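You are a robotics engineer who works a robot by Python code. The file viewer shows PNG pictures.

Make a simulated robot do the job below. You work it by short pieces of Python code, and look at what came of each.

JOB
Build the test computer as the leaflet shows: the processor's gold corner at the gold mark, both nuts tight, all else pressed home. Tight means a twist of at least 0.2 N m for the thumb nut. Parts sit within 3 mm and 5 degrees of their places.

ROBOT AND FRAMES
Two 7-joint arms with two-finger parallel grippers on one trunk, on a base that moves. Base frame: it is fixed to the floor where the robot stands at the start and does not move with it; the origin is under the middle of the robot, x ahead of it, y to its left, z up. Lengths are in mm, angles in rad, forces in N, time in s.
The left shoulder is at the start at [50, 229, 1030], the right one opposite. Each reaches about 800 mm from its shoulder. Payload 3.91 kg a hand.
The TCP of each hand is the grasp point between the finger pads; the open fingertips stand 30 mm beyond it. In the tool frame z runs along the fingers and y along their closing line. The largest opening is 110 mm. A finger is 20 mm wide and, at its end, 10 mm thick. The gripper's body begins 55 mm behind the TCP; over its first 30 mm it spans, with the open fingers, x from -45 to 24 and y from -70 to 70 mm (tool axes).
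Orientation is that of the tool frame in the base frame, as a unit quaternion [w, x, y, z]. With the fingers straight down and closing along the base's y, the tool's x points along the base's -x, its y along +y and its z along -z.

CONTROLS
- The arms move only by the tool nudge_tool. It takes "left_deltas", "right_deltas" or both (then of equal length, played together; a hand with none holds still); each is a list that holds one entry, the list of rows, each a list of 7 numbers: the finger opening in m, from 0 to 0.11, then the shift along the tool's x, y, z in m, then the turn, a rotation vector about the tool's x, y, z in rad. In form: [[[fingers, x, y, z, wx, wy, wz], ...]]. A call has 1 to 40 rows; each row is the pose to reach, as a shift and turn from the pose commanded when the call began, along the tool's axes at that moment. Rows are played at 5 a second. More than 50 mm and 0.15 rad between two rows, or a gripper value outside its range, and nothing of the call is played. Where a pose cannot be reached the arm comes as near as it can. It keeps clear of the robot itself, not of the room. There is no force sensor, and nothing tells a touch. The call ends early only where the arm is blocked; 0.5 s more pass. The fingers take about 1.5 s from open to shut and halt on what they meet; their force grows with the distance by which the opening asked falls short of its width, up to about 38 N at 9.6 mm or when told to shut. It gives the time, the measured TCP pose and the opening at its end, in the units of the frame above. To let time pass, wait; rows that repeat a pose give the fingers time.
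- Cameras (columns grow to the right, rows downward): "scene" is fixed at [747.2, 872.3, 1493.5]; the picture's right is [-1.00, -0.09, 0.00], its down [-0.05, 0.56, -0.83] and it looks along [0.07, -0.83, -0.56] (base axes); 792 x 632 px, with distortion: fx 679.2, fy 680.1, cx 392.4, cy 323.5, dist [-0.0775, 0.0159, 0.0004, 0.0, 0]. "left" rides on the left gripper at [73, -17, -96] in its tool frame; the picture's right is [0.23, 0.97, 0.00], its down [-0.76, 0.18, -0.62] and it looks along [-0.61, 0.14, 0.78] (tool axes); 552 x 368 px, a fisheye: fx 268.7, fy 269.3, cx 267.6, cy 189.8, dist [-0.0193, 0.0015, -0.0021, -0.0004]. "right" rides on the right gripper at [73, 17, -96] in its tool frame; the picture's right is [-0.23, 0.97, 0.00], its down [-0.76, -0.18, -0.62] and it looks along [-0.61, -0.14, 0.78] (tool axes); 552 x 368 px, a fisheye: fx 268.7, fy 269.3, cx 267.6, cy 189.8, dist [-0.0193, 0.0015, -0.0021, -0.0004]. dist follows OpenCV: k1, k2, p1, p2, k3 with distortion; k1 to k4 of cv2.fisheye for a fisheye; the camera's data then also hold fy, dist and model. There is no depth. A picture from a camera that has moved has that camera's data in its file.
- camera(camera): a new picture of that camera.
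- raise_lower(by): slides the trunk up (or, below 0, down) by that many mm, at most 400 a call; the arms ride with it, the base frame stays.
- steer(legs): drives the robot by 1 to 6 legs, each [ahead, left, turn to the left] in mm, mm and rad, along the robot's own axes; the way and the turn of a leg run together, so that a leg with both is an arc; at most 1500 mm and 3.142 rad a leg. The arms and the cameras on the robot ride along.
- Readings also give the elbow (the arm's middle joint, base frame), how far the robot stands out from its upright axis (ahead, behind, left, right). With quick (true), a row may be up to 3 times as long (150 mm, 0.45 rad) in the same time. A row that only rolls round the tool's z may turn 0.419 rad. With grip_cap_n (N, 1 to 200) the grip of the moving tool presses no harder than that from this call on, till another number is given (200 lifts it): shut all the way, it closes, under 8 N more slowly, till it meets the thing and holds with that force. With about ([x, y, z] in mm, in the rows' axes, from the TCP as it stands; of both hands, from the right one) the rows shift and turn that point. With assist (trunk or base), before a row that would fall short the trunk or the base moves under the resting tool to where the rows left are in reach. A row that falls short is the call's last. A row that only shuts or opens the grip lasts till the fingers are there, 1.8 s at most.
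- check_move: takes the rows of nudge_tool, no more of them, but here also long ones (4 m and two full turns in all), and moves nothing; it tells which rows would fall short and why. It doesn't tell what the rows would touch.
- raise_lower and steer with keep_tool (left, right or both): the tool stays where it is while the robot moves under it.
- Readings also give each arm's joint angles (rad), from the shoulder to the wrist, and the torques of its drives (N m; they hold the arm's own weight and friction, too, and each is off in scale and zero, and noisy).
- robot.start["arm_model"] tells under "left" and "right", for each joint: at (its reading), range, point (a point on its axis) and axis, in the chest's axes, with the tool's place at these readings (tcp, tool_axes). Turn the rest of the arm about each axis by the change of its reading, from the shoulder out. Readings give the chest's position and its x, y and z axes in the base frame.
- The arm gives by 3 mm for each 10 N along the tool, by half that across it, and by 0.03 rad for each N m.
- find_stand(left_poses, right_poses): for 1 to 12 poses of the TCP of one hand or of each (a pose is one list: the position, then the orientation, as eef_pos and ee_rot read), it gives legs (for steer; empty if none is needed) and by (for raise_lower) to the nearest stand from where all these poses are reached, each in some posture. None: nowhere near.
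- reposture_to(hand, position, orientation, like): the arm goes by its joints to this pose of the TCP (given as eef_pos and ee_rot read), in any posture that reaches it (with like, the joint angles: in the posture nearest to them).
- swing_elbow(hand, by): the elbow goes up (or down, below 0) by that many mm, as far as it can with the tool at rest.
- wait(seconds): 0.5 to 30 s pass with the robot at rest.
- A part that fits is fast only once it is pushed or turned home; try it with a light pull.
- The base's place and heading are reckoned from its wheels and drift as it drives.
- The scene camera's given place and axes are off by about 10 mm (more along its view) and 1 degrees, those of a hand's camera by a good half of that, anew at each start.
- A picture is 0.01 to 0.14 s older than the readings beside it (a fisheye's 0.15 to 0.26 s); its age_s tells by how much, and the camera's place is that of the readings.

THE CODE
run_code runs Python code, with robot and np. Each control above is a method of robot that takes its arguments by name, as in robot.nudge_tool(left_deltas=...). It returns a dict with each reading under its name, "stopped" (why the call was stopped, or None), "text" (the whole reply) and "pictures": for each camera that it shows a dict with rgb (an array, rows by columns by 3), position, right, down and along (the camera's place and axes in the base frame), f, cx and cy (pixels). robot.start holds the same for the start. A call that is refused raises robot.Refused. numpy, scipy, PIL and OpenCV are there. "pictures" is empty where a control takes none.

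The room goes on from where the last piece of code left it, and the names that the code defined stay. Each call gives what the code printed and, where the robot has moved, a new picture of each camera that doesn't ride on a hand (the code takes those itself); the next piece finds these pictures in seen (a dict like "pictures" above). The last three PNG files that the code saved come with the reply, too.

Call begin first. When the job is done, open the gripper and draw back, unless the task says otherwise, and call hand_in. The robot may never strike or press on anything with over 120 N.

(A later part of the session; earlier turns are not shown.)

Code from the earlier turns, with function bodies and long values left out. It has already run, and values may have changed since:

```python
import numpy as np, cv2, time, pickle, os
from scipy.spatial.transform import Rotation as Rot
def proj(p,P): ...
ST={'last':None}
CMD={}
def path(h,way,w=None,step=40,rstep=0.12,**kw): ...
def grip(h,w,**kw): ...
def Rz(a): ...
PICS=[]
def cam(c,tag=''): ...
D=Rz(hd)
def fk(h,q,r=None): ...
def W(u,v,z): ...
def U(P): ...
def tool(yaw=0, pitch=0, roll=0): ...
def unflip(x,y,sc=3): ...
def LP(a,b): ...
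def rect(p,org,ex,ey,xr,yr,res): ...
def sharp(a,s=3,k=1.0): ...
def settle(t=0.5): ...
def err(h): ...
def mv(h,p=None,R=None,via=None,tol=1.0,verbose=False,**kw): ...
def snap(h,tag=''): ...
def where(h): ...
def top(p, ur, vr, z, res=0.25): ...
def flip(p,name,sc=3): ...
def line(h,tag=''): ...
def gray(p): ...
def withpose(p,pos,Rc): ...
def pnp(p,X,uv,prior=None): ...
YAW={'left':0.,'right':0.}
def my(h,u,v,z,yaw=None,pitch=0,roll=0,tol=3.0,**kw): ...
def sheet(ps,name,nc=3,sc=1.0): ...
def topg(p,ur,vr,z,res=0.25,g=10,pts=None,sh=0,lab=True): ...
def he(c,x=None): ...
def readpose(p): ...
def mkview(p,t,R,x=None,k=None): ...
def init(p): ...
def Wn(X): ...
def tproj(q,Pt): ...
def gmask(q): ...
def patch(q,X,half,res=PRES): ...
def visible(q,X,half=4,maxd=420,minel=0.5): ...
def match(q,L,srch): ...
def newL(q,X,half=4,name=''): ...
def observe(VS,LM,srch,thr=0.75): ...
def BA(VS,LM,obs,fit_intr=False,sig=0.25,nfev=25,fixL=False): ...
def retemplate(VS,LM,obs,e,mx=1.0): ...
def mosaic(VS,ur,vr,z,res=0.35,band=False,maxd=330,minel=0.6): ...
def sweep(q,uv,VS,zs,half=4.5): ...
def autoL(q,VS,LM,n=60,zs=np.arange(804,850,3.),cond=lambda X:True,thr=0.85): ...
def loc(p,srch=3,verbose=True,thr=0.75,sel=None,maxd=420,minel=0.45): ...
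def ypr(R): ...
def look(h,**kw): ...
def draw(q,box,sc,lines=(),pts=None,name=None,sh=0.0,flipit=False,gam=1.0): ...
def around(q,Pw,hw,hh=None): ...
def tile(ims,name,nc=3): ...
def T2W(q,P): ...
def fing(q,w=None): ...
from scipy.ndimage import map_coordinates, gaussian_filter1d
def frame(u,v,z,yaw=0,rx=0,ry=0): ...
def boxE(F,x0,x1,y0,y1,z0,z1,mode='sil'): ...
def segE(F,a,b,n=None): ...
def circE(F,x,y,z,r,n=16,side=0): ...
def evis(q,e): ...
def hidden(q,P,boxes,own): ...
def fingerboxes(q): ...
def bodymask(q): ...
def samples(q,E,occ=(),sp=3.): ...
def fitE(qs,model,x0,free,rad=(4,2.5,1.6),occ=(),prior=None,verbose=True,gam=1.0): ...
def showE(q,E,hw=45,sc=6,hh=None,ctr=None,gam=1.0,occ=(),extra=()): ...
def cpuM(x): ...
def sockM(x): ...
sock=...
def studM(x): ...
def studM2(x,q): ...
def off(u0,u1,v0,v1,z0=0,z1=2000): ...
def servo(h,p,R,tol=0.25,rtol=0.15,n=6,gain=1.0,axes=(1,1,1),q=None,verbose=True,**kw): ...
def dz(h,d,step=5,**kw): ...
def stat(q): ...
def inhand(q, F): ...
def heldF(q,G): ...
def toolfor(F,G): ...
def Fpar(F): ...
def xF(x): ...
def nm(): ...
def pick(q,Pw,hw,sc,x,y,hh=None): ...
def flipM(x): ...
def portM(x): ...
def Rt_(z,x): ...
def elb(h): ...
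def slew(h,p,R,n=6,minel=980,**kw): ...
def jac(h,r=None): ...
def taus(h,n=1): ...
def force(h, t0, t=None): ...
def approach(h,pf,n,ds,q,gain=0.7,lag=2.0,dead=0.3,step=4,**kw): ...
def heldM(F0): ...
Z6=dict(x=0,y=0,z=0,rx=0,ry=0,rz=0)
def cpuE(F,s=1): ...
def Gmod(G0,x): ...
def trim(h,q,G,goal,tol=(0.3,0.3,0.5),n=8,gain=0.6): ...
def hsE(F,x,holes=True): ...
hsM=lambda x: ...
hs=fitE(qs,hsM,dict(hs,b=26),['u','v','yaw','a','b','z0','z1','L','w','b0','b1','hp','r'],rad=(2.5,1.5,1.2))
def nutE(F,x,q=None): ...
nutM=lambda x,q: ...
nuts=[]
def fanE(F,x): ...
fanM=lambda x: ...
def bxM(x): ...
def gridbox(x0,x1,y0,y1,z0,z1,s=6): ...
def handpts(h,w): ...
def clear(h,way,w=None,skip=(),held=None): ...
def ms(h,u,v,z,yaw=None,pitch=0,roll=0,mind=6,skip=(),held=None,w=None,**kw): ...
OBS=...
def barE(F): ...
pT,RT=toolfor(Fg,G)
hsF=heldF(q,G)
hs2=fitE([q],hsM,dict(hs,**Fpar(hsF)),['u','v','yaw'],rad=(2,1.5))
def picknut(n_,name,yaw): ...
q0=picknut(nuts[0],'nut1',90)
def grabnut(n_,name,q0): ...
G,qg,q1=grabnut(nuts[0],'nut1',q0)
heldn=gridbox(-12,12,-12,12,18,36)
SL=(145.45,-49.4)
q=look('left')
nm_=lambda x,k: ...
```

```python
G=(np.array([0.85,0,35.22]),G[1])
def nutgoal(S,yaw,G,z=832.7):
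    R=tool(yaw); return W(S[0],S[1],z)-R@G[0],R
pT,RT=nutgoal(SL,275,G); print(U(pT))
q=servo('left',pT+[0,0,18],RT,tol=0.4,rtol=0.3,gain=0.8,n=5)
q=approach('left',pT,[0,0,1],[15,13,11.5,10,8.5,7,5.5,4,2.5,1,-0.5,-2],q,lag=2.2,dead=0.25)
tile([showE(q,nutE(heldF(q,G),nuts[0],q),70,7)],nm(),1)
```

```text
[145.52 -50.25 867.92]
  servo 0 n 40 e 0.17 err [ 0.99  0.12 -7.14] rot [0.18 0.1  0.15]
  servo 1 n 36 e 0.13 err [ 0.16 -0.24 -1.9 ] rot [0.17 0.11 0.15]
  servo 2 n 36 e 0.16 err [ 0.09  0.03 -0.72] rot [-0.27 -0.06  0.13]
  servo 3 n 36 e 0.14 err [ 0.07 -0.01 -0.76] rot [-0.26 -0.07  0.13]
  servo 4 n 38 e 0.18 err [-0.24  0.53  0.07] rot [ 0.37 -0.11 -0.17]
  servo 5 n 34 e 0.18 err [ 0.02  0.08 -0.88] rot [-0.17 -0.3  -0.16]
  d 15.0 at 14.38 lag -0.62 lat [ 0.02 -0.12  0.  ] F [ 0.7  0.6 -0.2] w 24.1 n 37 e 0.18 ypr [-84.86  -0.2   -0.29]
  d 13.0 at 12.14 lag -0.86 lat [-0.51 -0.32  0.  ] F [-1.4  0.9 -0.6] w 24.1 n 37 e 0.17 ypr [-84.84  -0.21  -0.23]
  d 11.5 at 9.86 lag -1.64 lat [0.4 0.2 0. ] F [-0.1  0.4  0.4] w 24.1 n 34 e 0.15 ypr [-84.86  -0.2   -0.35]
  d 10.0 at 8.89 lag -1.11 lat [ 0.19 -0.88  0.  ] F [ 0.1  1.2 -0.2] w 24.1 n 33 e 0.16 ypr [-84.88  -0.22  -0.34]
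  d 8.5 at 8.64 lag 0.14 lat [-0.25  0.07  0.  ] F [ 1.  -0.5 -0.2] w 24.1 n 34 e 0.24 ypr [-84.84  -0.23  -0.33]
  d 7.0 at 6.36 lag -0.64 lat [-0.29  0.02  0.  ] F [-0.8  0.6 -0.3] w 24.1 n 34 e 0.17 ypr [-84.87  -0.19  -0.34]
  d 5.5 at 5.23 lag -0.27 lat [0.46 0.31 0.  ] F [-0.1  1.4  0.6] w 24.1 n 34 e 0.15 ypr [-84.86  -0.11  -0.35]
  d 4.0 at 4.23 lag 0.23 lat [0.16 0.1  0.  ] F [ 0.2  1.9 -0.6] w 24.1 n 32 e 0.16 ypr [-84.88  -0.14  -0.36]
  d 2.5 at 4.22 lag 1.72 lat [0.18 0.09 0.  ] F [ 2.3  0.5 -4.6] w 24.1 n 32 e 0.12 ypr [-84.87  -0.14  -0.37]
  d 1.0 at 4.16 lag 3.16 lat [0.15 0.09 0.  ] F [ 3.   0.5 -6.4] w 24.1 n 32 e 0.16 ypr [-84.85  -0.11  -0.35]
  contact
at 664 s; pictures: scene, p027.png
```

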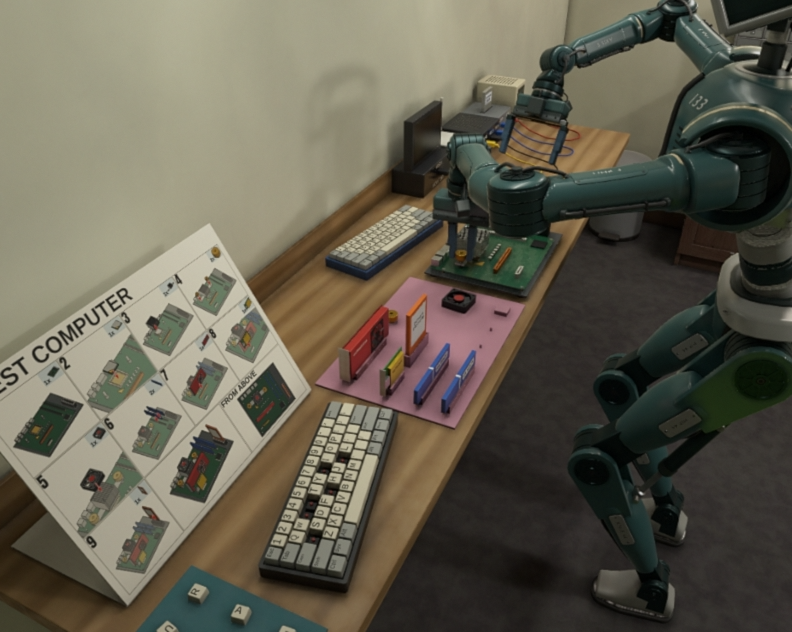

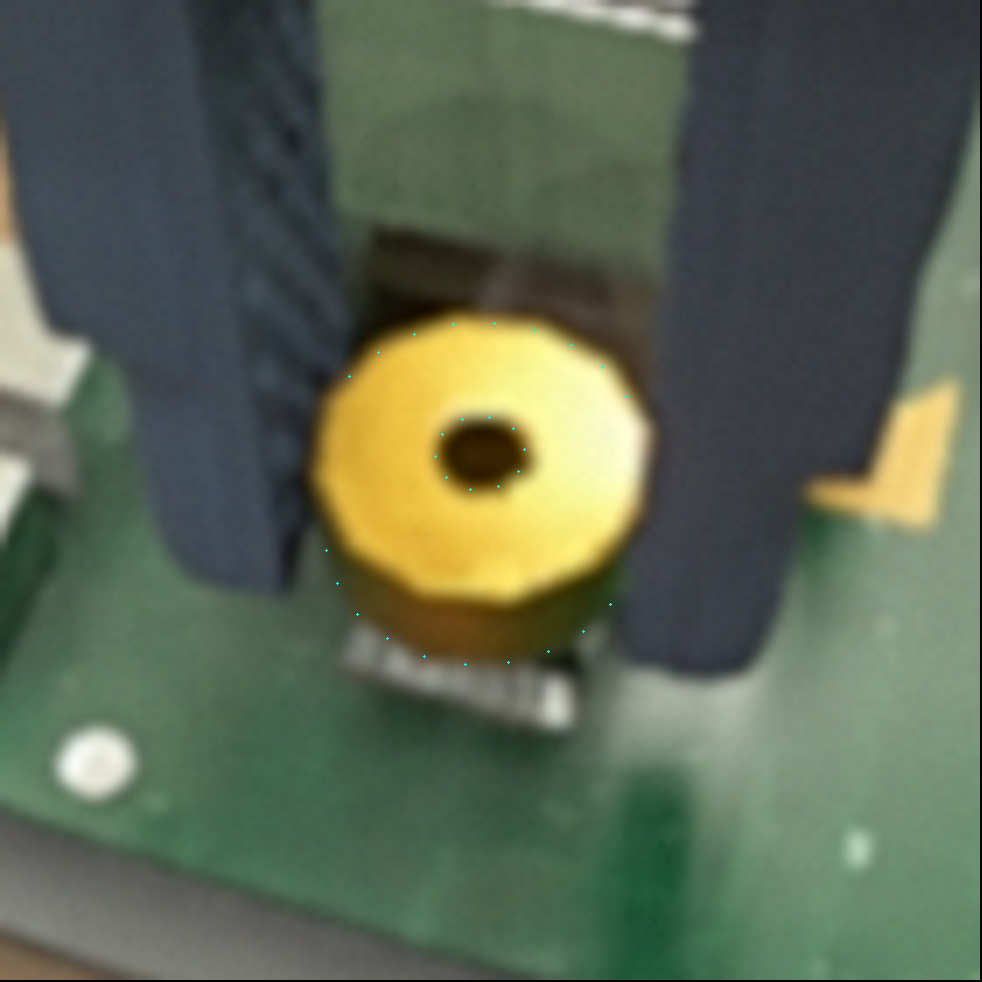

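```python
def turn(h,dyaw,G0=np.zeros(3),dzz=0,rstep=0.13,**kw):
    p0,R0=CMD[h]; c=p0+R0@G0; n=int(np.ceil(abs(np.radians(dyaw))/rstep)); way=[]
    for i in range(1,n+1):
        R=Rz(np.radians(dyaw)*i/n)@R0; way.append((c-R@G0+[0,0,dzz*i/n],R))
    r=path(h,way,rstep=0.149,**kw); YAW[h]+=dyaw; return r
def nstat(q,G,S,tag=''):
    h=q['cam']; c=U(q['t']+q['Rt']@G[0]); T=taus(h,3); yl=np.degrees(Rot.from_matrix(CMD[h][1]@q['Rt'].T).as_rotvec()[2])
    print(tag,'yaw %.0f nut'%YAW[h],c-[S[0],S[1],832.7],'cmd-act',(CMD[h][0]-q['t'])@D,'yawlag %.2f'%yl,'tau7 %.3f'%T[6],'tau',T[:6].round(1),'q7',ST['last'][h+'_joint angles'][6],'w',q['w'],'n',q['n'])
    return T[6],c[2]-832.7
dz('left',1.0); q=look('left',verbose=False); nstat(q,G,SL)
for i in range(5):
    r=turn('left',-60,G[0]); q=look('left',verbose=False); t7,zz=nstat(q,G,SL)
    if r.get('stopped') or abs(t7)>0.35: break
tile([showE(q,nutE(heldF(q,G),nuts[0],q),70,7)],nm(),1)
```

```text
yaw 275 nut [-0.05  0.15  4.21] cmd-act [ 0.62  1.6  -2.03] yawlag 0.12 tau7 0.047 tau [13.8  0.8  5.4  0.1 -0.3 -0.2] q7 2.702 w 24.1 n 33
 yaw 215 nut [ 0.15 -0.09  3.85] cmd-act [ 0.78  1.8  -1.67] yawlag -0.08 tau7 0.033 tau [13.6  1.3  5.   0.1 -0.   0.3] q7 1.672 w 24.1 n 47
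 yaw 155 nut [ 0.13 -0.1   3.31] cmd-act [ 0.79  1.65 -1.13] yawlag 0.10 tau7 0.070 tau [13.   1.9  4.4 -0.4 -0.4  0.2] q7 0.616 w 24.1 n 31
 yaw 95 nut [ 0.04 -0.01  2.95] cmd-act [ 0.7   1.65 -0.77] yawlag 0.13 tau7 0.057 tau [13.6  1.6  4.8 -0.3 -0.3  0.1] q7 -0.435 w 24.1 n 26
 yaw 35 nut [0.08 0.04 2.5 ] cmd-act [ 0.65  1.76 -0.33] yawlag 0.37 tau7 0.010 tau [13.5  0.7  5.   0.1 -0.2 -0.2] q7 -1.487 w 24.1 n 39
 yaw -25 nut [-0.   -0.09  2.24] cmd-act [ 0.8   1.68 -0.07] yawlag 0.20 tau7 0.083 tau [13.7  2.1  4.8 -0.2 -0.1  0.6] q7 -2.531 w 23.7 n 30
at 684 s; pictures: scene, p028.png
```

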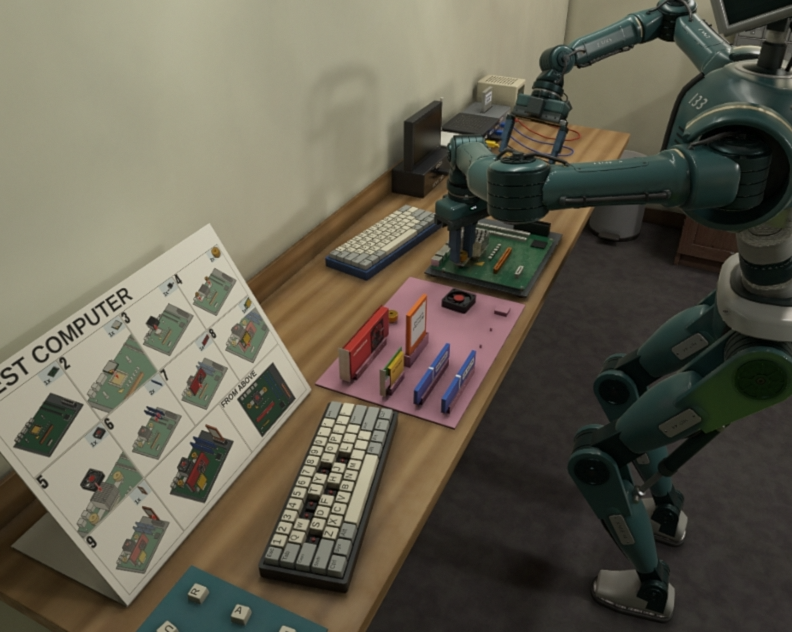

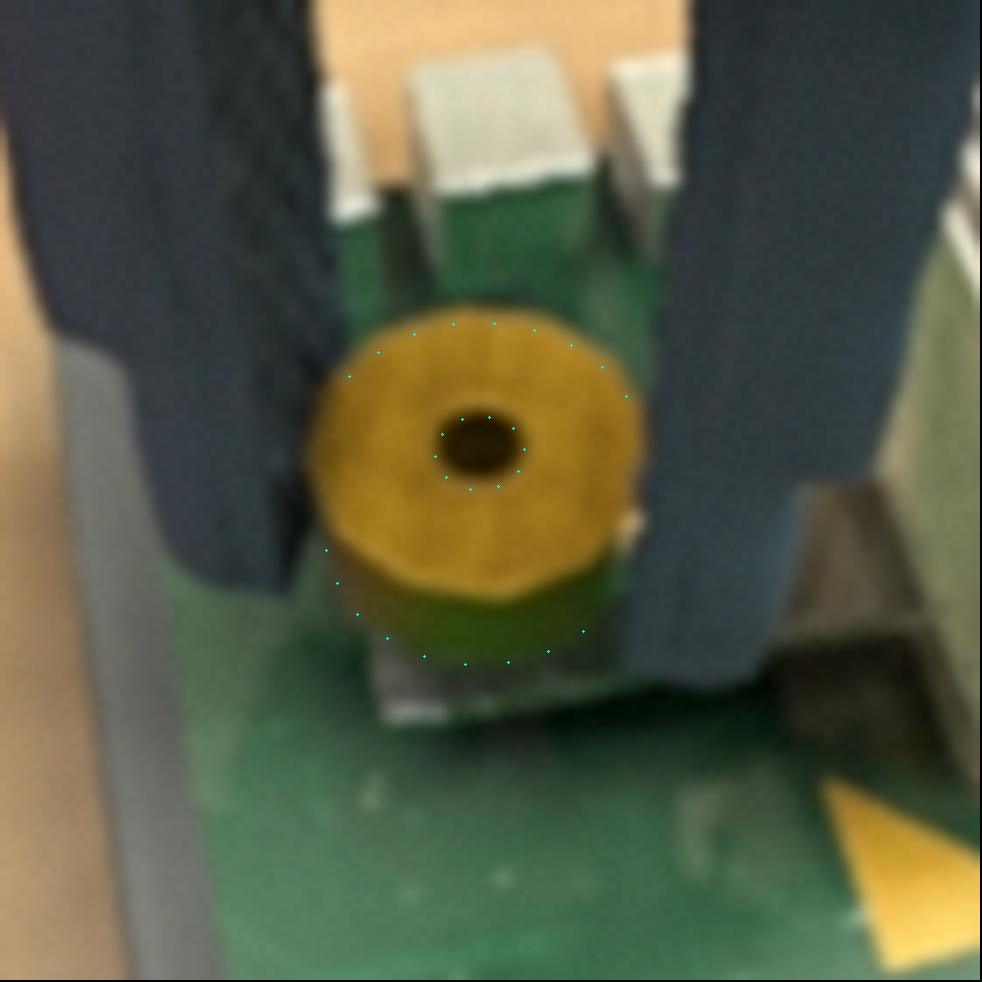

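```python
def regrip(S,G,back,zoff,cap=20,h='left'):
    grip(h,30,grip_cap_n=200); turn(h,back,G[0]); q=look(h,verbose=False)
    pT,RT=nutgoal(S,YAW[h],G,832.7+zoff)
    q=servo(h,pT,RT,tol=0.5,rtol=0.4,gain=0.8,n=4,q=q,verbose=False); stat(q)
    x=fitE([q],nutM,dict(nuts[0],u=S[0],v=S[1],z=832.7+zoff),['z'],rad=(2.5,1.5))
    q0=q; grip(h,0,grip_cap_n=cap); settle(1.0); q=look(h,verbose=False); nstat(q,G,S,'gripped'); return q0,q
G=(np.array([0,0,35.22]),G[1])
q0,q=regrip(SL,G,300,2.2)
dz('left',-1)
for i in range(4):
    r=turn('left',-60,G[0],-0.4); q=look('left',verbose=False); t7,zz=nstat(q,G,SL)
    if r.get('stopped') or abs(t7-0.06)>0.15: break
tile([showE(k,nutE(heldF(k,G),nuts[0],k),60,7) for k in (q0,q)],nm(),2)
```

```text
at [145.82 -49.44 869.75] ypr [-84.9   -0.09  -0.07] cmd-act [0.84 1.48 1.48] w 30.0 n 31 e 0.16 tau [15.08, 0.76, 6.12, 0.14, -0.06, -0.05, 0.08]
fit n 27 med 0.34 z=836.23(0.25)
gripped yaw 275 nut [0.01 0.02 1.8 ] cmd-act [1.13 1.46 1.51] yawlag 0.11 tau7 0.067 tau [15.1  0.9  6.3  0.4 -0.1 -0. ] q7 2.705 w 24.1 n 32
 yaw 215 nut [-0.03 -0.1   1.59] cmd-act [1.19 1.66 0.32] yawlag 0.05 tau7 0.113 tau [15.2  0.8  6.6  0.3 -0.2 -0. ] q7 1.662 w 24.1 n 43
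 yaw 155 nut [ 0.04 -0.07  1.44] cmd-act [1.04 1.5  0.07] yawlag 0.21 tau7 0.043 tau [14.7  1.2  5.6 -0.5 -0.6 -0.1] q7 0.606 w 24.0 n 32
 yaw 95 nut [0.01 0.98 1.13] cmd-act [ 1.13  0.54 -0.02] yawlag 0.41 tau7 0.070 tau [14.   1.   5.4  0.  -0.1  0. ] q7 -0.442 w 23.8 n 25
 yaw 35 nut [1.09 0.77 0.39] cmd-act [0.14 0.8  0.32] yawlag 0.22 tau7 0.077 tau [13.3  0.3  5.4  0.8  0.3 -0. ] q7 -1.485 w 22.5 n 38
at 714 s; pictures: scene, p029.png
```

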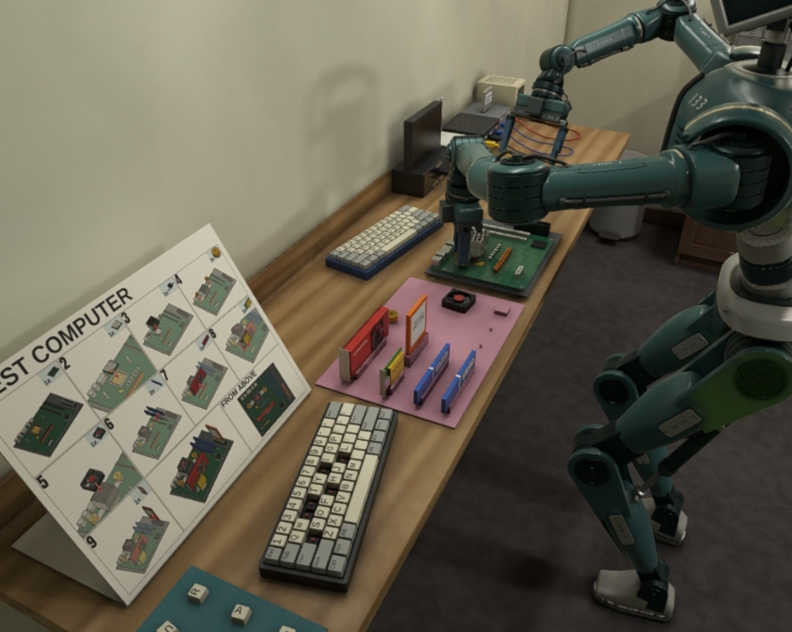

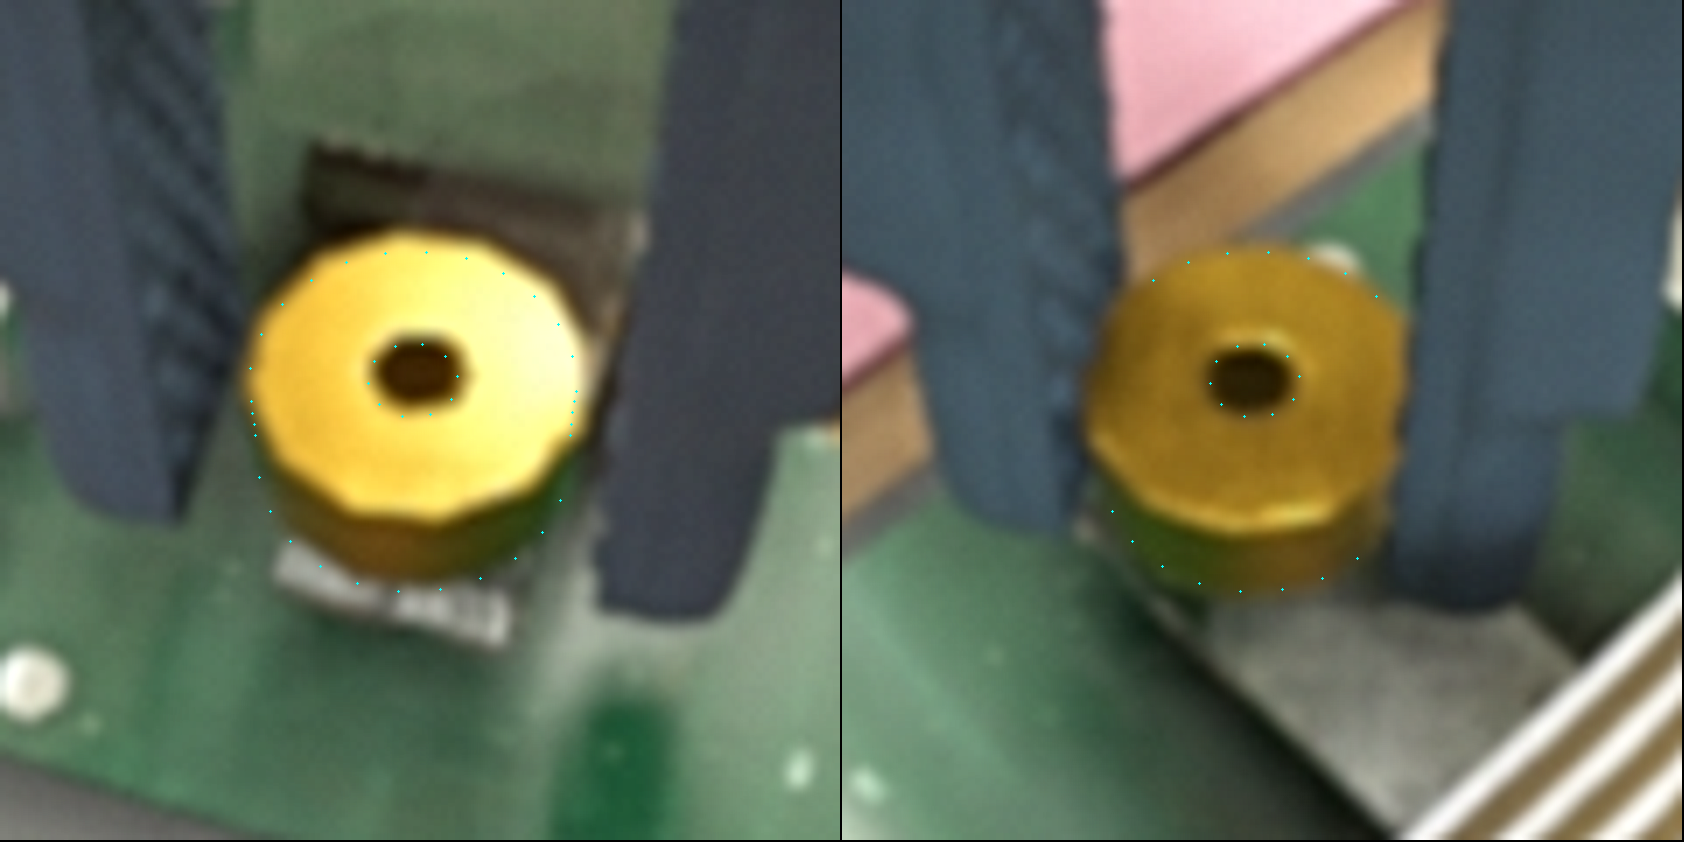

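```python
def nutfit(q,S,z0):
    def M(x,k):
        F=xF(x); return circE(F,0,0,16.6,12.1,24,side=1)+circE(F,0,0,6.0,12.1,24,side=-1)+circE(F,0,0,16.0,3.2,10)
    return fitE([q],M,dict(u=S[0],v=S[1],z=z0,yaw=0),['z'],rad=(2.5,1.5),verbose=False)['z']-832.7
def stroke(S,zoff,cap=20,y0=275,y1=-25,ch=60,lim=0.12,h='left'):
    grip(h,30,grip_cap_n=200); turn(h,y0-YAW[h]); q=look(h,verbose=False)
    zoff=nutfit(q,S,832.7+zoff); pT,RT=nutgoal(S,YAW[h],G,832.7+zoff)
    q=servo(h,pT,RT,tol=0.5,rtol=0.4,gain=0.8,n=4,q=q,verbose=False)
    zoff=nutfit(q,S,832.7+zoff); print('nut height %.2f'%zoff,'free cmd-act',(CMD[h][0]-q['t'])@D)
    q0=q; grip(h,0,grip_cap_n=cap); settle(1.0); dz(h,-0.7); tight=False
    while YAW[h]>y1+1:
        r=turn(h,-ch,dzz=-ch/360); q=look(h,verbose=False); t7,zz=nstat(q,G,S)
        if r.get('stopped') or abs(t7-0.06)>lim: tight=True; break
    return zoff,tight,q0,q
zoff,tight,q0,q=stroke(SL,2.6)
if not tight: zoff,tight,q0,q=stroke(SL,zoff-0.8)
tile([showE(k,nutE(heldF(k,G),nuts[0],k),60,7) for k in (q0,q)],nm(),2)
```

```text
nut height 2.78 free cmd-act [1.03 2.   0.35]
 yaw 215 nut [1.98 1.17 2.77] cmd-act [-0.74  0.87 -0.12] yawlag 0.25 tau7 0.037 tau [11.9  0.3  4.4  2.   1.1  0.8] q7 1.649 w 22.3 n 43
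 yaw 155 nut [ 1.99 -1.01  2.46] cmd-act [-1.07  2.85  0.02] yawlag 0.25 tau7 0.033 tau [12.7  1.5  4.1  1.4  0.8  1.3] q7 0.602 w 22.3 n 31
 yaw 95 nut [ 0.17 -2.15  2.33] cmd-act [ 0.63  3.81 -0.02] yawlag 0.49 tau7 0.060 tau [14.3  3.4  4.5 -0.7 -0.4  1.2] q7 -0.447 w 22.3 n 27
 yaw 35 nut [-1.63 -1.21  2.02] cmd-act [2.36 3.18 0.12] yawlag 0.25 tau7 0.060 tau [14.7  3.2  4.9 -1.6 -1.1  0.5] q7 -1.485 w 22.3 n 39
 yaw -25 nut [-1.8   0.77  1.74] cmd-act [2.41 1.41 0.24] yawlag 0.37 tau7 0.053 tau [15.7  0.4  6.5 -0.9 -0.7 -0.7] q7 -2.536 w 22.3 n 29
nut height 2.01 free cmd-act [0.77 1.99 0.86]
 yaw 215 nut [ 0.12 -0.12  1.72] cmd-act [0.79 2.07 0.2 ] yawlag 0.32 tau7 0.050 tau [13.9  2.1  5.   0.1 -0.2  0.5] q7 1.649 w 24.0 n 44
 yaw 155 nut [ 0.14 -0.19  1.5 ] cmd-act [0.81 2.01 0.25] yawlag 0.12 tau7 0.020 tau [13.7  2.1  5.  -0.1 -0.1  0.5] q7 0.606 w 24.0 n 31
 yaw 95 nut [ 0.11 -0.02  1.29] cmd-act [0.69 1.84 0.29] yawlag 0.44 tau7 0.037 tau [13.   2.7  3.8  0.  -0.2  1. ] q7 -0.445 w 23.9 n 26
 yaw 35 nut [-0.06 -0.01  0.86] cmd-act [0.62 1.93 0.56] yawlag 0.42 tau7 0.047 tau [14.1  2.4  4.8 -0.5 -0.5  0.5] q7 -1.496 w 23.9 n 38
 yaw -25 nut [-0.02 -0.03  0.61] cmd-act [0.7  2.04 0.64] yawlag 0.18 tau7 0.033 tau [14.   2.   4.9 -0.3 -0.2  0.5] q7 -2.531 w 23.9 n 29
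at 778 s; pictures: scene, p030.png
```

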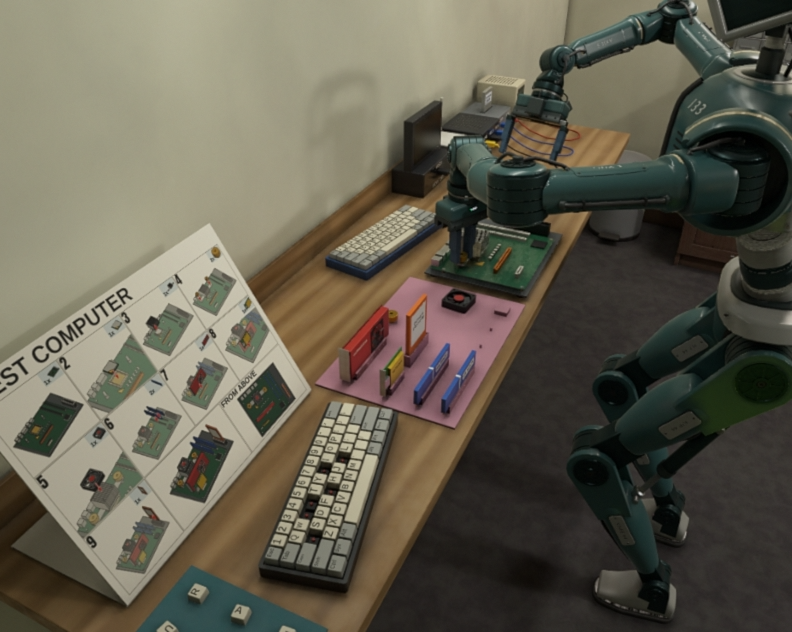

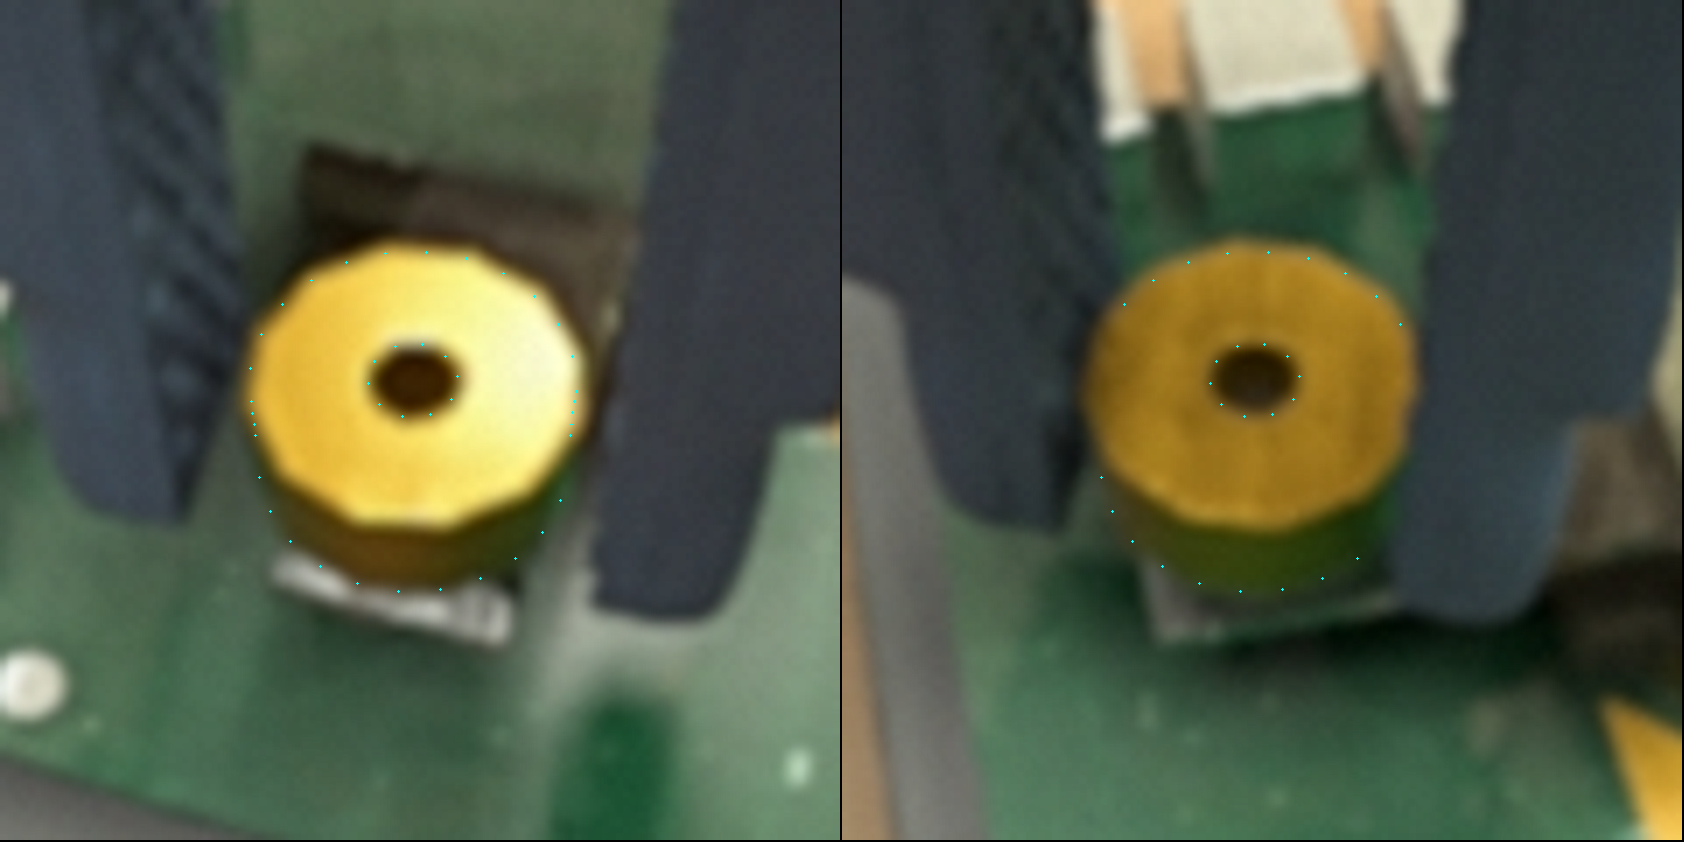

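```python
zoff,tight,q0,q=stroke(SL,zoff-0.8)
if not tight: zoff,tight,q0,q=stroke(SL,zoff-0.8,ch=20)
print(tight)
tile([showE(k,nutE(heldF(k,G),nuts[0],k),60,7) for k in (q0,q)],nm(),2)
```

```text
nut height 1.16 free cmd-act [1.16 1.92 0.5 ]
 yaw 215 nut [0.26 0.02 0.3 ] cmd-act [0.59 1.82 0.08] yawlag 0.61 tau7 0.020 tau [13.9  1.8  5.   0.2 -0.2  0.6] q7 1.635 w 24.1 n 41
 yaw 155 nut [ 0.1  -0.06 -0.04] cmd-act [0.61 1.94 0.26] yawlag 0.46 tau7 0.003 tau [13.5  1.4  5.2  0.3 -0.   0.1] q7 0.593 w 24.0 n 31
 yaw 95 nut [-0.09  1.22 -0.55] cmd-act [0.73 0.87 0.6 ] yawlag 0.39 tau7 0.030 tau [13.4  0.9  5.2  1.   0.3  0.1] q7 -0.447 w 22.4 n 24
 yaw 35 nut [ 0.97  0.63 -0.87] cmd-act [-0.13  1.38  0.75] yawlag 0.32 tau7 0.070 tau [13.   1.5  4.4  1.   0.3  0.5] q7 -1.491 w 22.4 n 38
 yaw -25 nut [ 0.94 -0.5  -1.06] cmd-act [-0.15  2.6   0.78] yawlag 0.16 tau7 0.047 tau [14.4  2.3  4.9  0.1 -0.1  1.1] q7 -2.532 w 22.5 n 28
nut height 0.44 free cmd-act [0.27 0.37 1.22]
 yaw 255 nut [0.   0.04 0.67] cmd-act [0.04 0.63 0.73] yawlag -0.01 tau7 0.043 tau [13.3 -0.2  5.3  1.5  0.4 -0.1] q7 2.351 w 23.8 n 37
 yaw 235 nut [ 0.03 -0.02  0.61] cmd-act [-0.02  0.73  0.74] yawlag 0.18 tau7 0.043 tau [13.3  0.1  5.5  1.5  0.4 -0. ] q7 2.0 w 23.8 n 42
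 yaw 215 nut [ 0.02 -0.08  0.52] cmd-act [0.02 0.81 0.78] yawlag -0.04 tau7 0.003 tau [13.8 -0.1  5.7  1.4  0.4 -0.2] q7 1.658 w 23.8 n 43
 yaw 195 nut [-0.09 -0.1   0.38] cmd-act [0.2  0.81 0.86] yawlag 0.11 tau7 0.090 tau [13.  -0.4  5.2  1.6  0.8  0. ] q7 1.311 w 23.8 n 24
 yaw 175 nut [-0.13 -0.1   0.28] cmd-act [0.33 0.77 0.9 ] yawlag 0.04 tau7 0.023 tau [12.7 -0.3  5.1  1.8  0.9  0.1] q7 0.963 w 23.7 n 23
 yaw 155 nut [-0.16  0.06  0.21] cmd-act [0.19 0.52 0.92] yawlag 0.01 tau7 0.020 tau [13.1  0.   5.2  1.4  0.5 -0. ] q7 0.611 w 23.7 n 32
 yaw 135 nut [-0.24  0.13  0.15] cmd-act [0.3  0.46 0.93] yawlag -0.04 tau7 0.037 tau [13.2 -0.2  5.7  1.4  0.5 -0.2] q7 0.264 w 23.7 n 28
 yaw 115 nut [-0.09  0.24 -0.11] cmd-act [0.21 0.14 1.13] yawlag -0.01 tau7 0.023 tau [13.2  0.8  4.9  1.3  0.5  0.4] q7 -0.086 w 23.7 n 26
 yaw 95 nut [-0.05  0.25 -0.29] cmd-act [0.04 0.29 1.25] yawlag -0.13 tau7 0.053 tau [12.7 -0.6  5.5  1.7  0.8 -0.1] q7 -0.431 w 23.6 n 27
 yaw 75 nut [ 0.12  0.15 -0.4 ] cmd-act [-0.11  0.31  1.31] yawlag 0.03 tau7 0.043 tau [13.5  0.5  5.3  1.   0.5  0.3] q7 -0.78 w 23.6 n 29
 yaw 55 nut [ 0.08  0.03 -0.49] cmd-act [-0.12  0.39  1.34] yawlag 0.16 tau7 0.027 tau [12.9  0.7  4.8  1.1  0.4  0.4] q7 -1.133 w 23.5 n 43
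 yaw 35 nut [ 0.02 -0.02 -0.73] cmd-act [0.   0.55 1.53] yawlag 0.03 tau7 0.000 tau [12.3  0.2  4.8  1.1  0.4 -0.1] q7 -1.478 w 23.5 n 39
 yaw 15 nut [ 0.    0.01 -0.81] cmd-act [0.04 0.47 1.55] yawlag -0.12 tau7 0.003 tau [13.   0.4  5.   1.   0.4  0. ] q7 -1.824 w 23.5 n 28
 yaw -5 nut [-1.31  0.2  -0.88] cmd-act [1.27 0.54 1.56] yawlag 0.03 tau7 -0.003 tau [14.4 -0.9  6.6  0.8  0.4 -0.6] q7 -2.171 w 23.8 n 31
 yaw -25 nut [-0.54  0.14 -1.17] cmd-act [0.29 0.5  1.8 ] yawlag 0.53 tau7 0.063 tau [13.8 -0.2  6.2  0.7  0.3 -0.5] q7 -2.538 w 23.1 n 30
False
at 859 s; pictures: scene, p031.png
```

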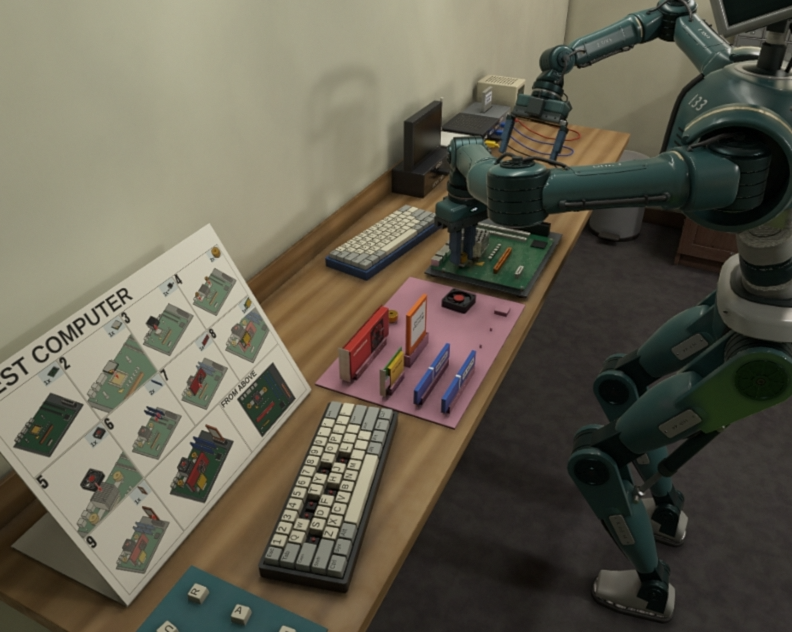

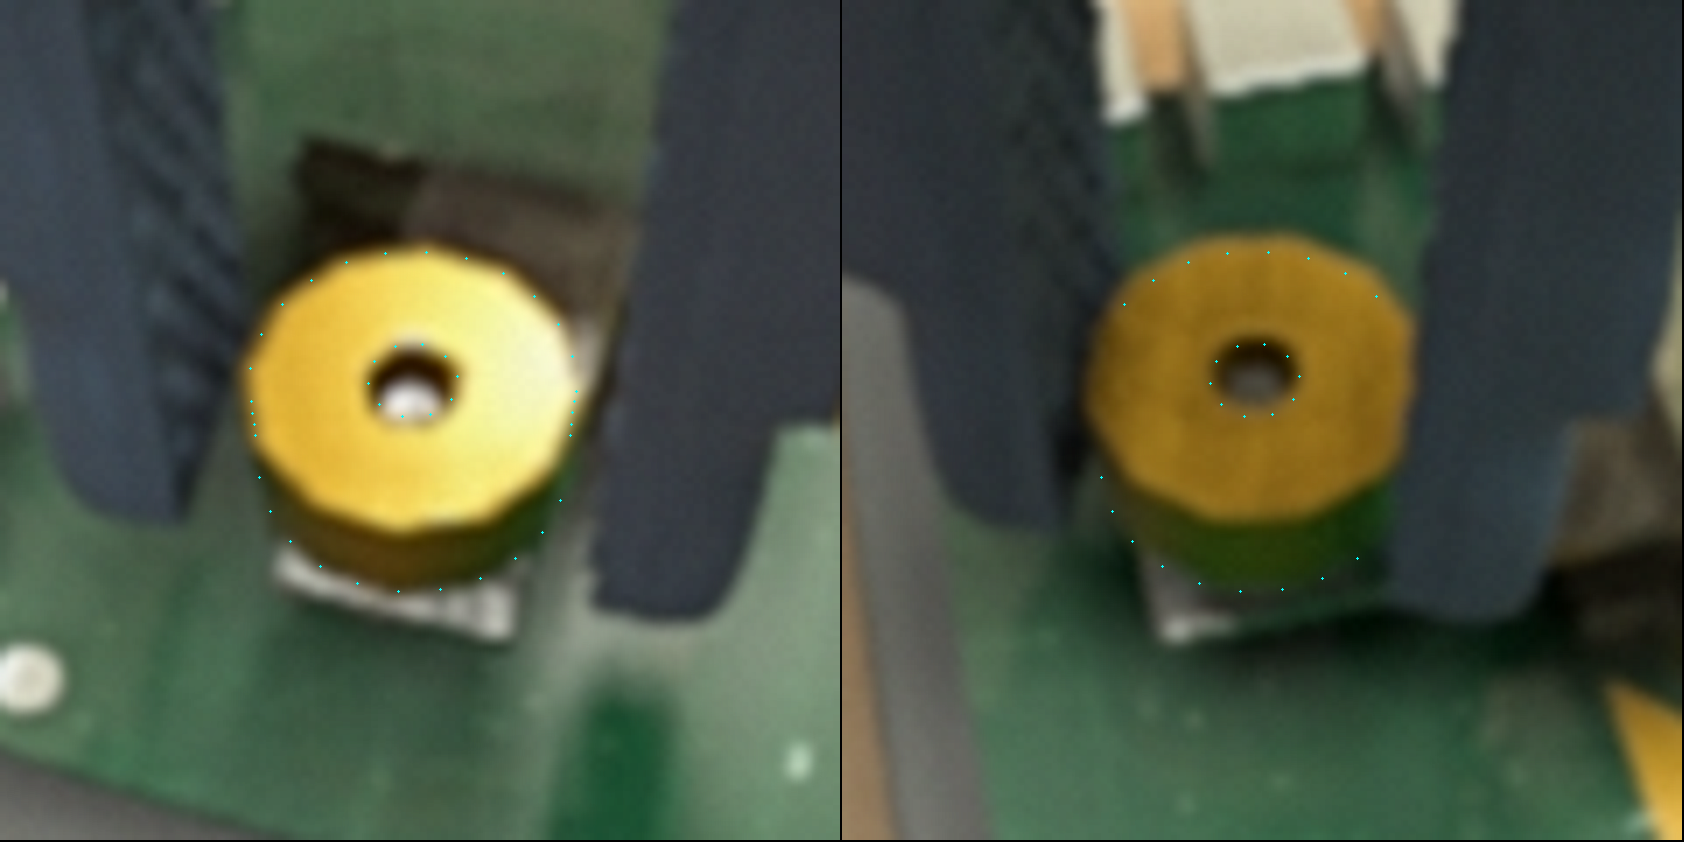

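```python
def phase(q,S,zoff):
    # angle (deg, mod 30) of a corner, from the radial profile of the top rim
    best=None; im=q['rgb'].astype(np.float32); th=np.radians(np.arange(0,360,2.)); rs=np.arange(10.2,14.2,0.1)
    P=Wn(np.stack([S[0]+np.outer(np.cos(th),rs),S[1]+np.outer(np.sin(th),rs),np.full((len(th),len(rs)),832.7+zoff+16.3)],-1).reshape(-1,3))
    uv=proj(q,P).reshape(len(th),len(rs),2); a=np.stack([map_coordinates(im[...,c],[uv[...,1],uv[...,0]],order=1) for c in range(3)],-1)
    g=np.linalg.norm(gaussian_filter1d(a,2,axis=1,order=1,mode='nearest'),axis=2)**3; r=(g*rs).sum(1)/g.sum(1)
    ok=~hidden(q,P.reshape(len(th),len(rs),3)[:,-1],fingerboxes(q),None); w=np.minimum(g.max(1)/np.median(g.max(1)),1)*ok
    A=np.c_[np.cos(12*th),np.sin(12*th),np.ones_like(th),*[f(k*th) for k in (1,2,3,4) for f in (np.cos,np.sin)]]
    c=np.linalg.lstsq(A*w[:,None],r*w,rcond=None)[0]
    return np.degrees(np.arctan2(c[1],c[0]))/12%30,np.hypot(c[0],c[1])
for p in PICS[-16:]:
    k=loc(p,verbose=False); ph,am=phase(k,SL,0); print('yaw %.1f phase %.1f amp %.2f in hand %.1f w %.1f'%(ypr(k['Rt'])[0],ph,am,(ph-ypr(k['Rt'])[0])%30,k['w']))
grip('left',30,grip_cap_n=200); turn('left',270-YAW['left']); q=look('left'); print(nutfit(q,SL,832.7),phase(q,SL,0))
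```

```text
yaw -85.1 phase 13.6 amp 0.12 in hand 8.7 w 29.8
yaw -104.8 phase 21.8 amp 0.13 in hand 6.6 w 23.8
yaw -124.9 phase 2.1 amp 0.16 in hand 7.0 w 23.8
yaw -144.7 phase 12.3 amp 0.17 in hand 7.0 w 23.8
yaw -164.9 phase 21.3 amp 0.09 in hand 6.2 w 23.8
yaw 175.2 phase 1.8 amp 0.24 in hand 6.6 w 23.7
yaw 155.2 phase 10.0 amp 0.08 in hand 4.8 w 23.7
yaw 135.3 phase 16.7 amp 0.06 in hand 1.4 w 23.7
yaw 115.3 phase 0.1 amp 0.08 in hand 4.8 w 23.7
yaw 95.4 phase 10.0 amp 0.14 in hand 4.7 w 23.6
yaw 75.2 phase 17.8 amp 0.15 in hand 2.5 w 23.6
yaw 55.1 phase 29.6 amp 0.11 in hand 4.5 w 23.5
yaw 35.2 phase 7.4 amp 0.17 in hand 2.2 w 23.5
yaw 15.4 phase 18.3 amp 0.14 in hand 3.0 w 23.5
yaw -4.8 phase 4.3 amp 0.14 in hand 9.1 w 23.8
yaw -25.3 phase 4.6 amp 0.13 in hand 29.9 w 23.1
loc left 315 n 31 e 0.15 uvz [145.74 -50.37 866.69] ypr [-90.1    0.23   0.21] vs read [ 0.44 -0.1   0.4 ]
-0.30941273773964895 (np.float64(3.1923353897636804), np.float64(0.13675415005940333))
at 869 s; pictures: scene
```

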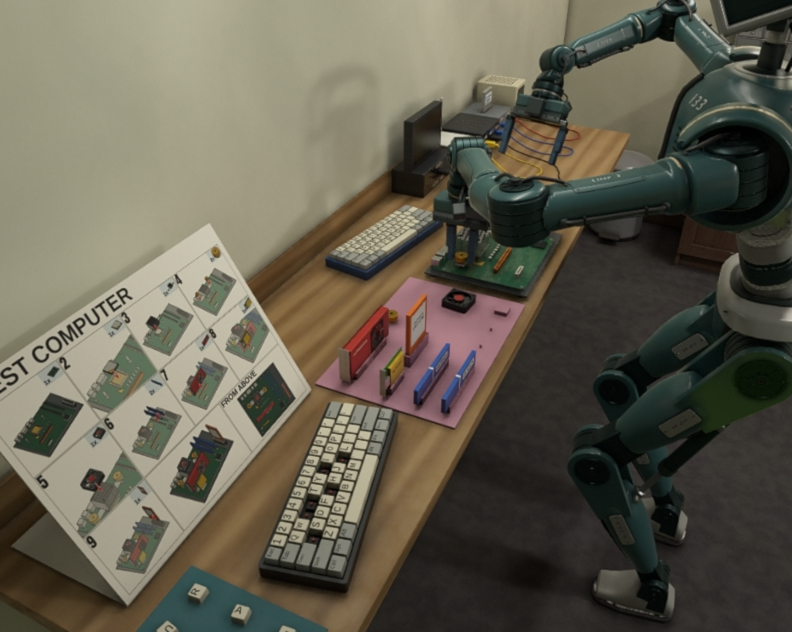

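```python
def twist(S,y,cap=25,steps=(-1.5,)*8,stop=0.42,h='left',zoff=-0.3):
    turn(h,y-YAW[h]); q=look(h,verbose=False); pT,RT=nutgoal(S,YAW[h],G,832.7+zoff)
    q=servo(h,pT,RT,tol=0.45,rtol=0.4,gain=0.8,n=5,q=q,verbose=False); stat(q); ph0=phase(q,S,zoff)
    b=taus(h,8)[6]; print('free tau7 %.3f'%b,'phase',ph0)
    grip(h,0,grip_cap_n=cap); settle(1.0); print('gripped',taus(h,3)[6],ST['last'][h+'_gripper_width']); pk=0
    for d in steps:
        r=turn(h,d); t=[r[h+'_joint torques'][6]-b]; t+= [settle()[h+'_joint torques'][6]-b for i in range(2)]
        k=loc(cam(h),verbose=False); print('  yaw %.1f'%YAW[h],'act %.2f'%(ypr(k['Rt'])[0]%360),'twist',np.array(t),'w',r[h+'_gripper_width'],'phase %.1f'%phase(k,S,zoff)[0]); pk=max(pk,abs(np.mean(t[:2])))
        if pk>stop: break
    grip(h,30,grip_cap_n=200); k=look(h,verbose=False); print('peak',pk,'phase after',phase(k,S,zoff),'height',nutfit(k,S,832.7+zoff)); return k
k=twist(SL,258.2)
```

```text
at [145.69 -49.62 867.87] ypr [-101.42   -0.17   -0.1 ] cmd-act [-0.25  1.9   2.27] w 30.5 n 33 e 0.15 tau [15.06, 0.99, 6.36, 0.21, -0.13, -0.07, 0.11]
free tau7 0.077 phase (np.float64(4.330517585692816), np.float64(0.1346670858115798))
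gripped 0.08 23.9
  yaw 256.7 act 257.14 twist [-0.11 -0.08 -0.09] w 23.9 phase 4.3
  yaw 255.2 act 255.61 twist [-0.05 -0.06 -0.03] w 23.8 phase 3.7
  yaw 253.7 act 254.00 twist [-0.09 -0.08 -0.03] w 23.8 phase 4.2
  yaw 252.2 act 252.55 twist [-0.13 -0.03 -0.05] w 23.8 phase 4.1
  yaw 250.7 act 251.10 twist [-0.08  0.   -0.12] w 23.7 phase 2.7
  yaw 249.2 act 249.47 twist [-0.11 -0.07 -0.05] w 23.6 phase 2.7
  yaw 247.7 act 247.97 twist [-0.05 -0.05 -0.03] w 23.6 phase 2.8
  yaw 246.2 act 246.46 twist [-0.05 -0.02 -0.05] w 23.5 phase 2.1
peak 0.09249999999999999 phase after (np.float64(2.3129231427340593), np.float64(0.14977033314766186)) height -0.18087268426916125
at 893 s; pictures: scene
```

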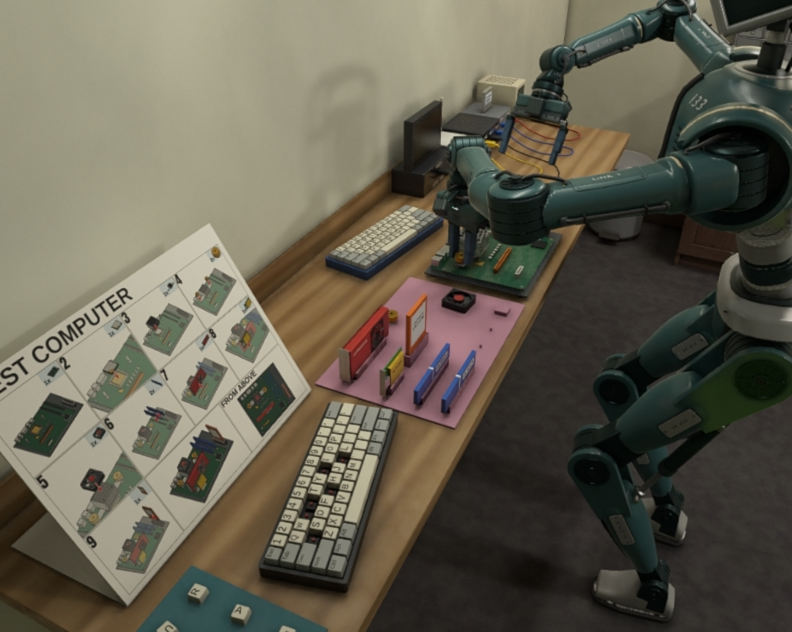

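```python
k=twist(SL,257,cap=200,steps=(-7,-7,-7,-7,-15,-15),stop=0.6)
```

```text
at [145.51 -49.61 866.88] ypr [-103.07   -0.12    0.14] cmd-act [0.6  1.46 2.25] w 29.5 n 34 e 0.20 tau [15.21, 1.18, 6.09, 0.75, -0.08, -0.03, 0.06]
free tau7 0.045 phase (np.float64(3.7693620443200344), np.float64(0.11807518039338051))
gripped 0.05000000000000001 23.7
  yaw 250.0 act 250.14 twist [-0.15 -0.07 -0.05] w 23.7 phase 26.2
  yaw 243.0 act 242.82 twist [-0.15 -0.09 -0.1 ] w 23.7 phase 19.3
  yaw 236.0 act 236.03 twist [-0.17  0.    0.  ] w 23.7 phase 13.9
  yaw 229.0 act 229.05 twist [-0.08  0.06 -0.03] w 23.5 phase 15.3
  yaw 214.0 act 214.18 twist [-0.12 -0.03  0.04] w 22.1 phase 10.2
  yaw 199.0 act 199.02 twist [-0.09 -0.03 -0.09] w 22.1 phase 27.4
peak 0.12 phase after (np.float64(27.63171604440221), np.float64(0.16567700445009204)) height -0.2300833557411579
at 918 s; pictures: scene
```

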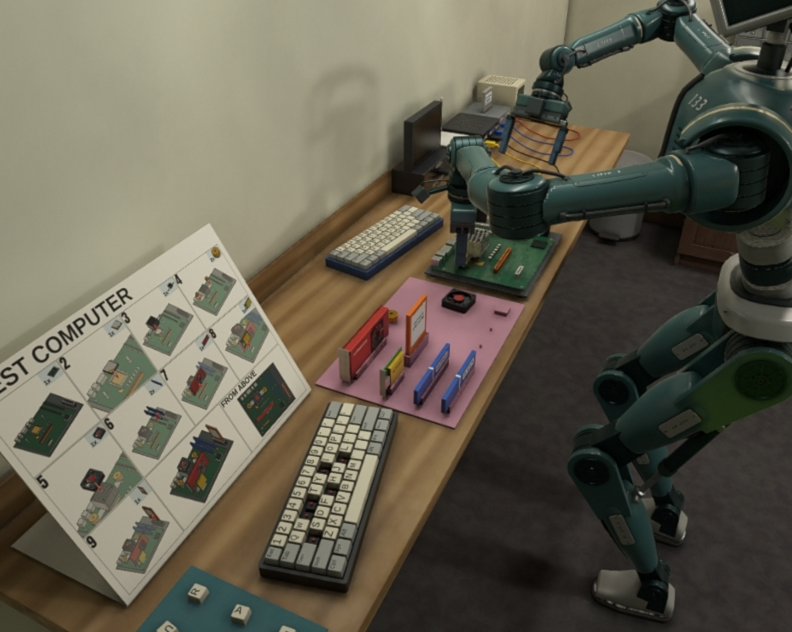

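```python
turn('left',255-YAW['left']); q=look('left',verbose=False); pT,RT=nutgoal(SL,YAW['left'],G,832.7+2)
q=servo('left',pT,RT,tol=0.45,rtol=0.4,gain=0.8,n=4,q=q,verbose=False); stat(q); print(phase(q,SL,-0.3))
t0=taus('left',4); grip('left',0,grip_cap_n=10); settle(1); q=look('left',verbose=False); z0=q['t'][2]; c0=CMD['left'][0][2]
for i in range(6):
    r=dz('left',-2); F1=force('left',t0); q=look('left',verbose=False); F2=force('left',t0,taus('left',2))
    print('cmd %.1f act %.2f'%(CMD['left'][0][2]-c0,q['t'][2]-z0),F1.round(1),F2.round(1),q['w'])
    if q['t'][2]-z0<-3: break
dz('left',q['t'][2]-z0-(CMD['left'][0][2]-c0)); grip('left',30,grip_cap_n=200); q=look('left'); print(phase(q,SL,-0.3))
```

```text
at [145.06 -48.69 870.08] ypr [-105.07   -0.07   -0.09] cmd-act [0.89 0.85 2.19] w 30.3 n 35 e 0.18 tau [14.56, 0.55, 5.82, 0.58, -0.12, -0.02, 0.08]
(np.float64(26.759469093749686), np.float64(0.11795805819098318))
cmd -2.0 act 0.01 [-2.5 -0.8 -2.5] [-3.1 -0.8 -2.2] 23.9
cmd -4.0 act -0.26 [-1.6 -1.6 -6.8] [-1.2 -2.2 -5.7] 23.9
cmd -6.0 act -2.12 [-0.6 -1.1 -6.8] [-1.2 -0.9 -6.1] 23.9
cmd -8.0 act -5.20 [-1.7 -0.5 -7.3] [-0.7 -0.6 -6.3] 23.8
loc left 351 n 28 e 0.19 uvz [145.44 -49.01 864.29] ypr [-104.7    -0.09    0.08] vs read [ 0.13 -0.34 -0.56]
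(np.float64(27.15893713948765), np.float64(0.1265048309645591))
at 936 s; pictures: scene
```

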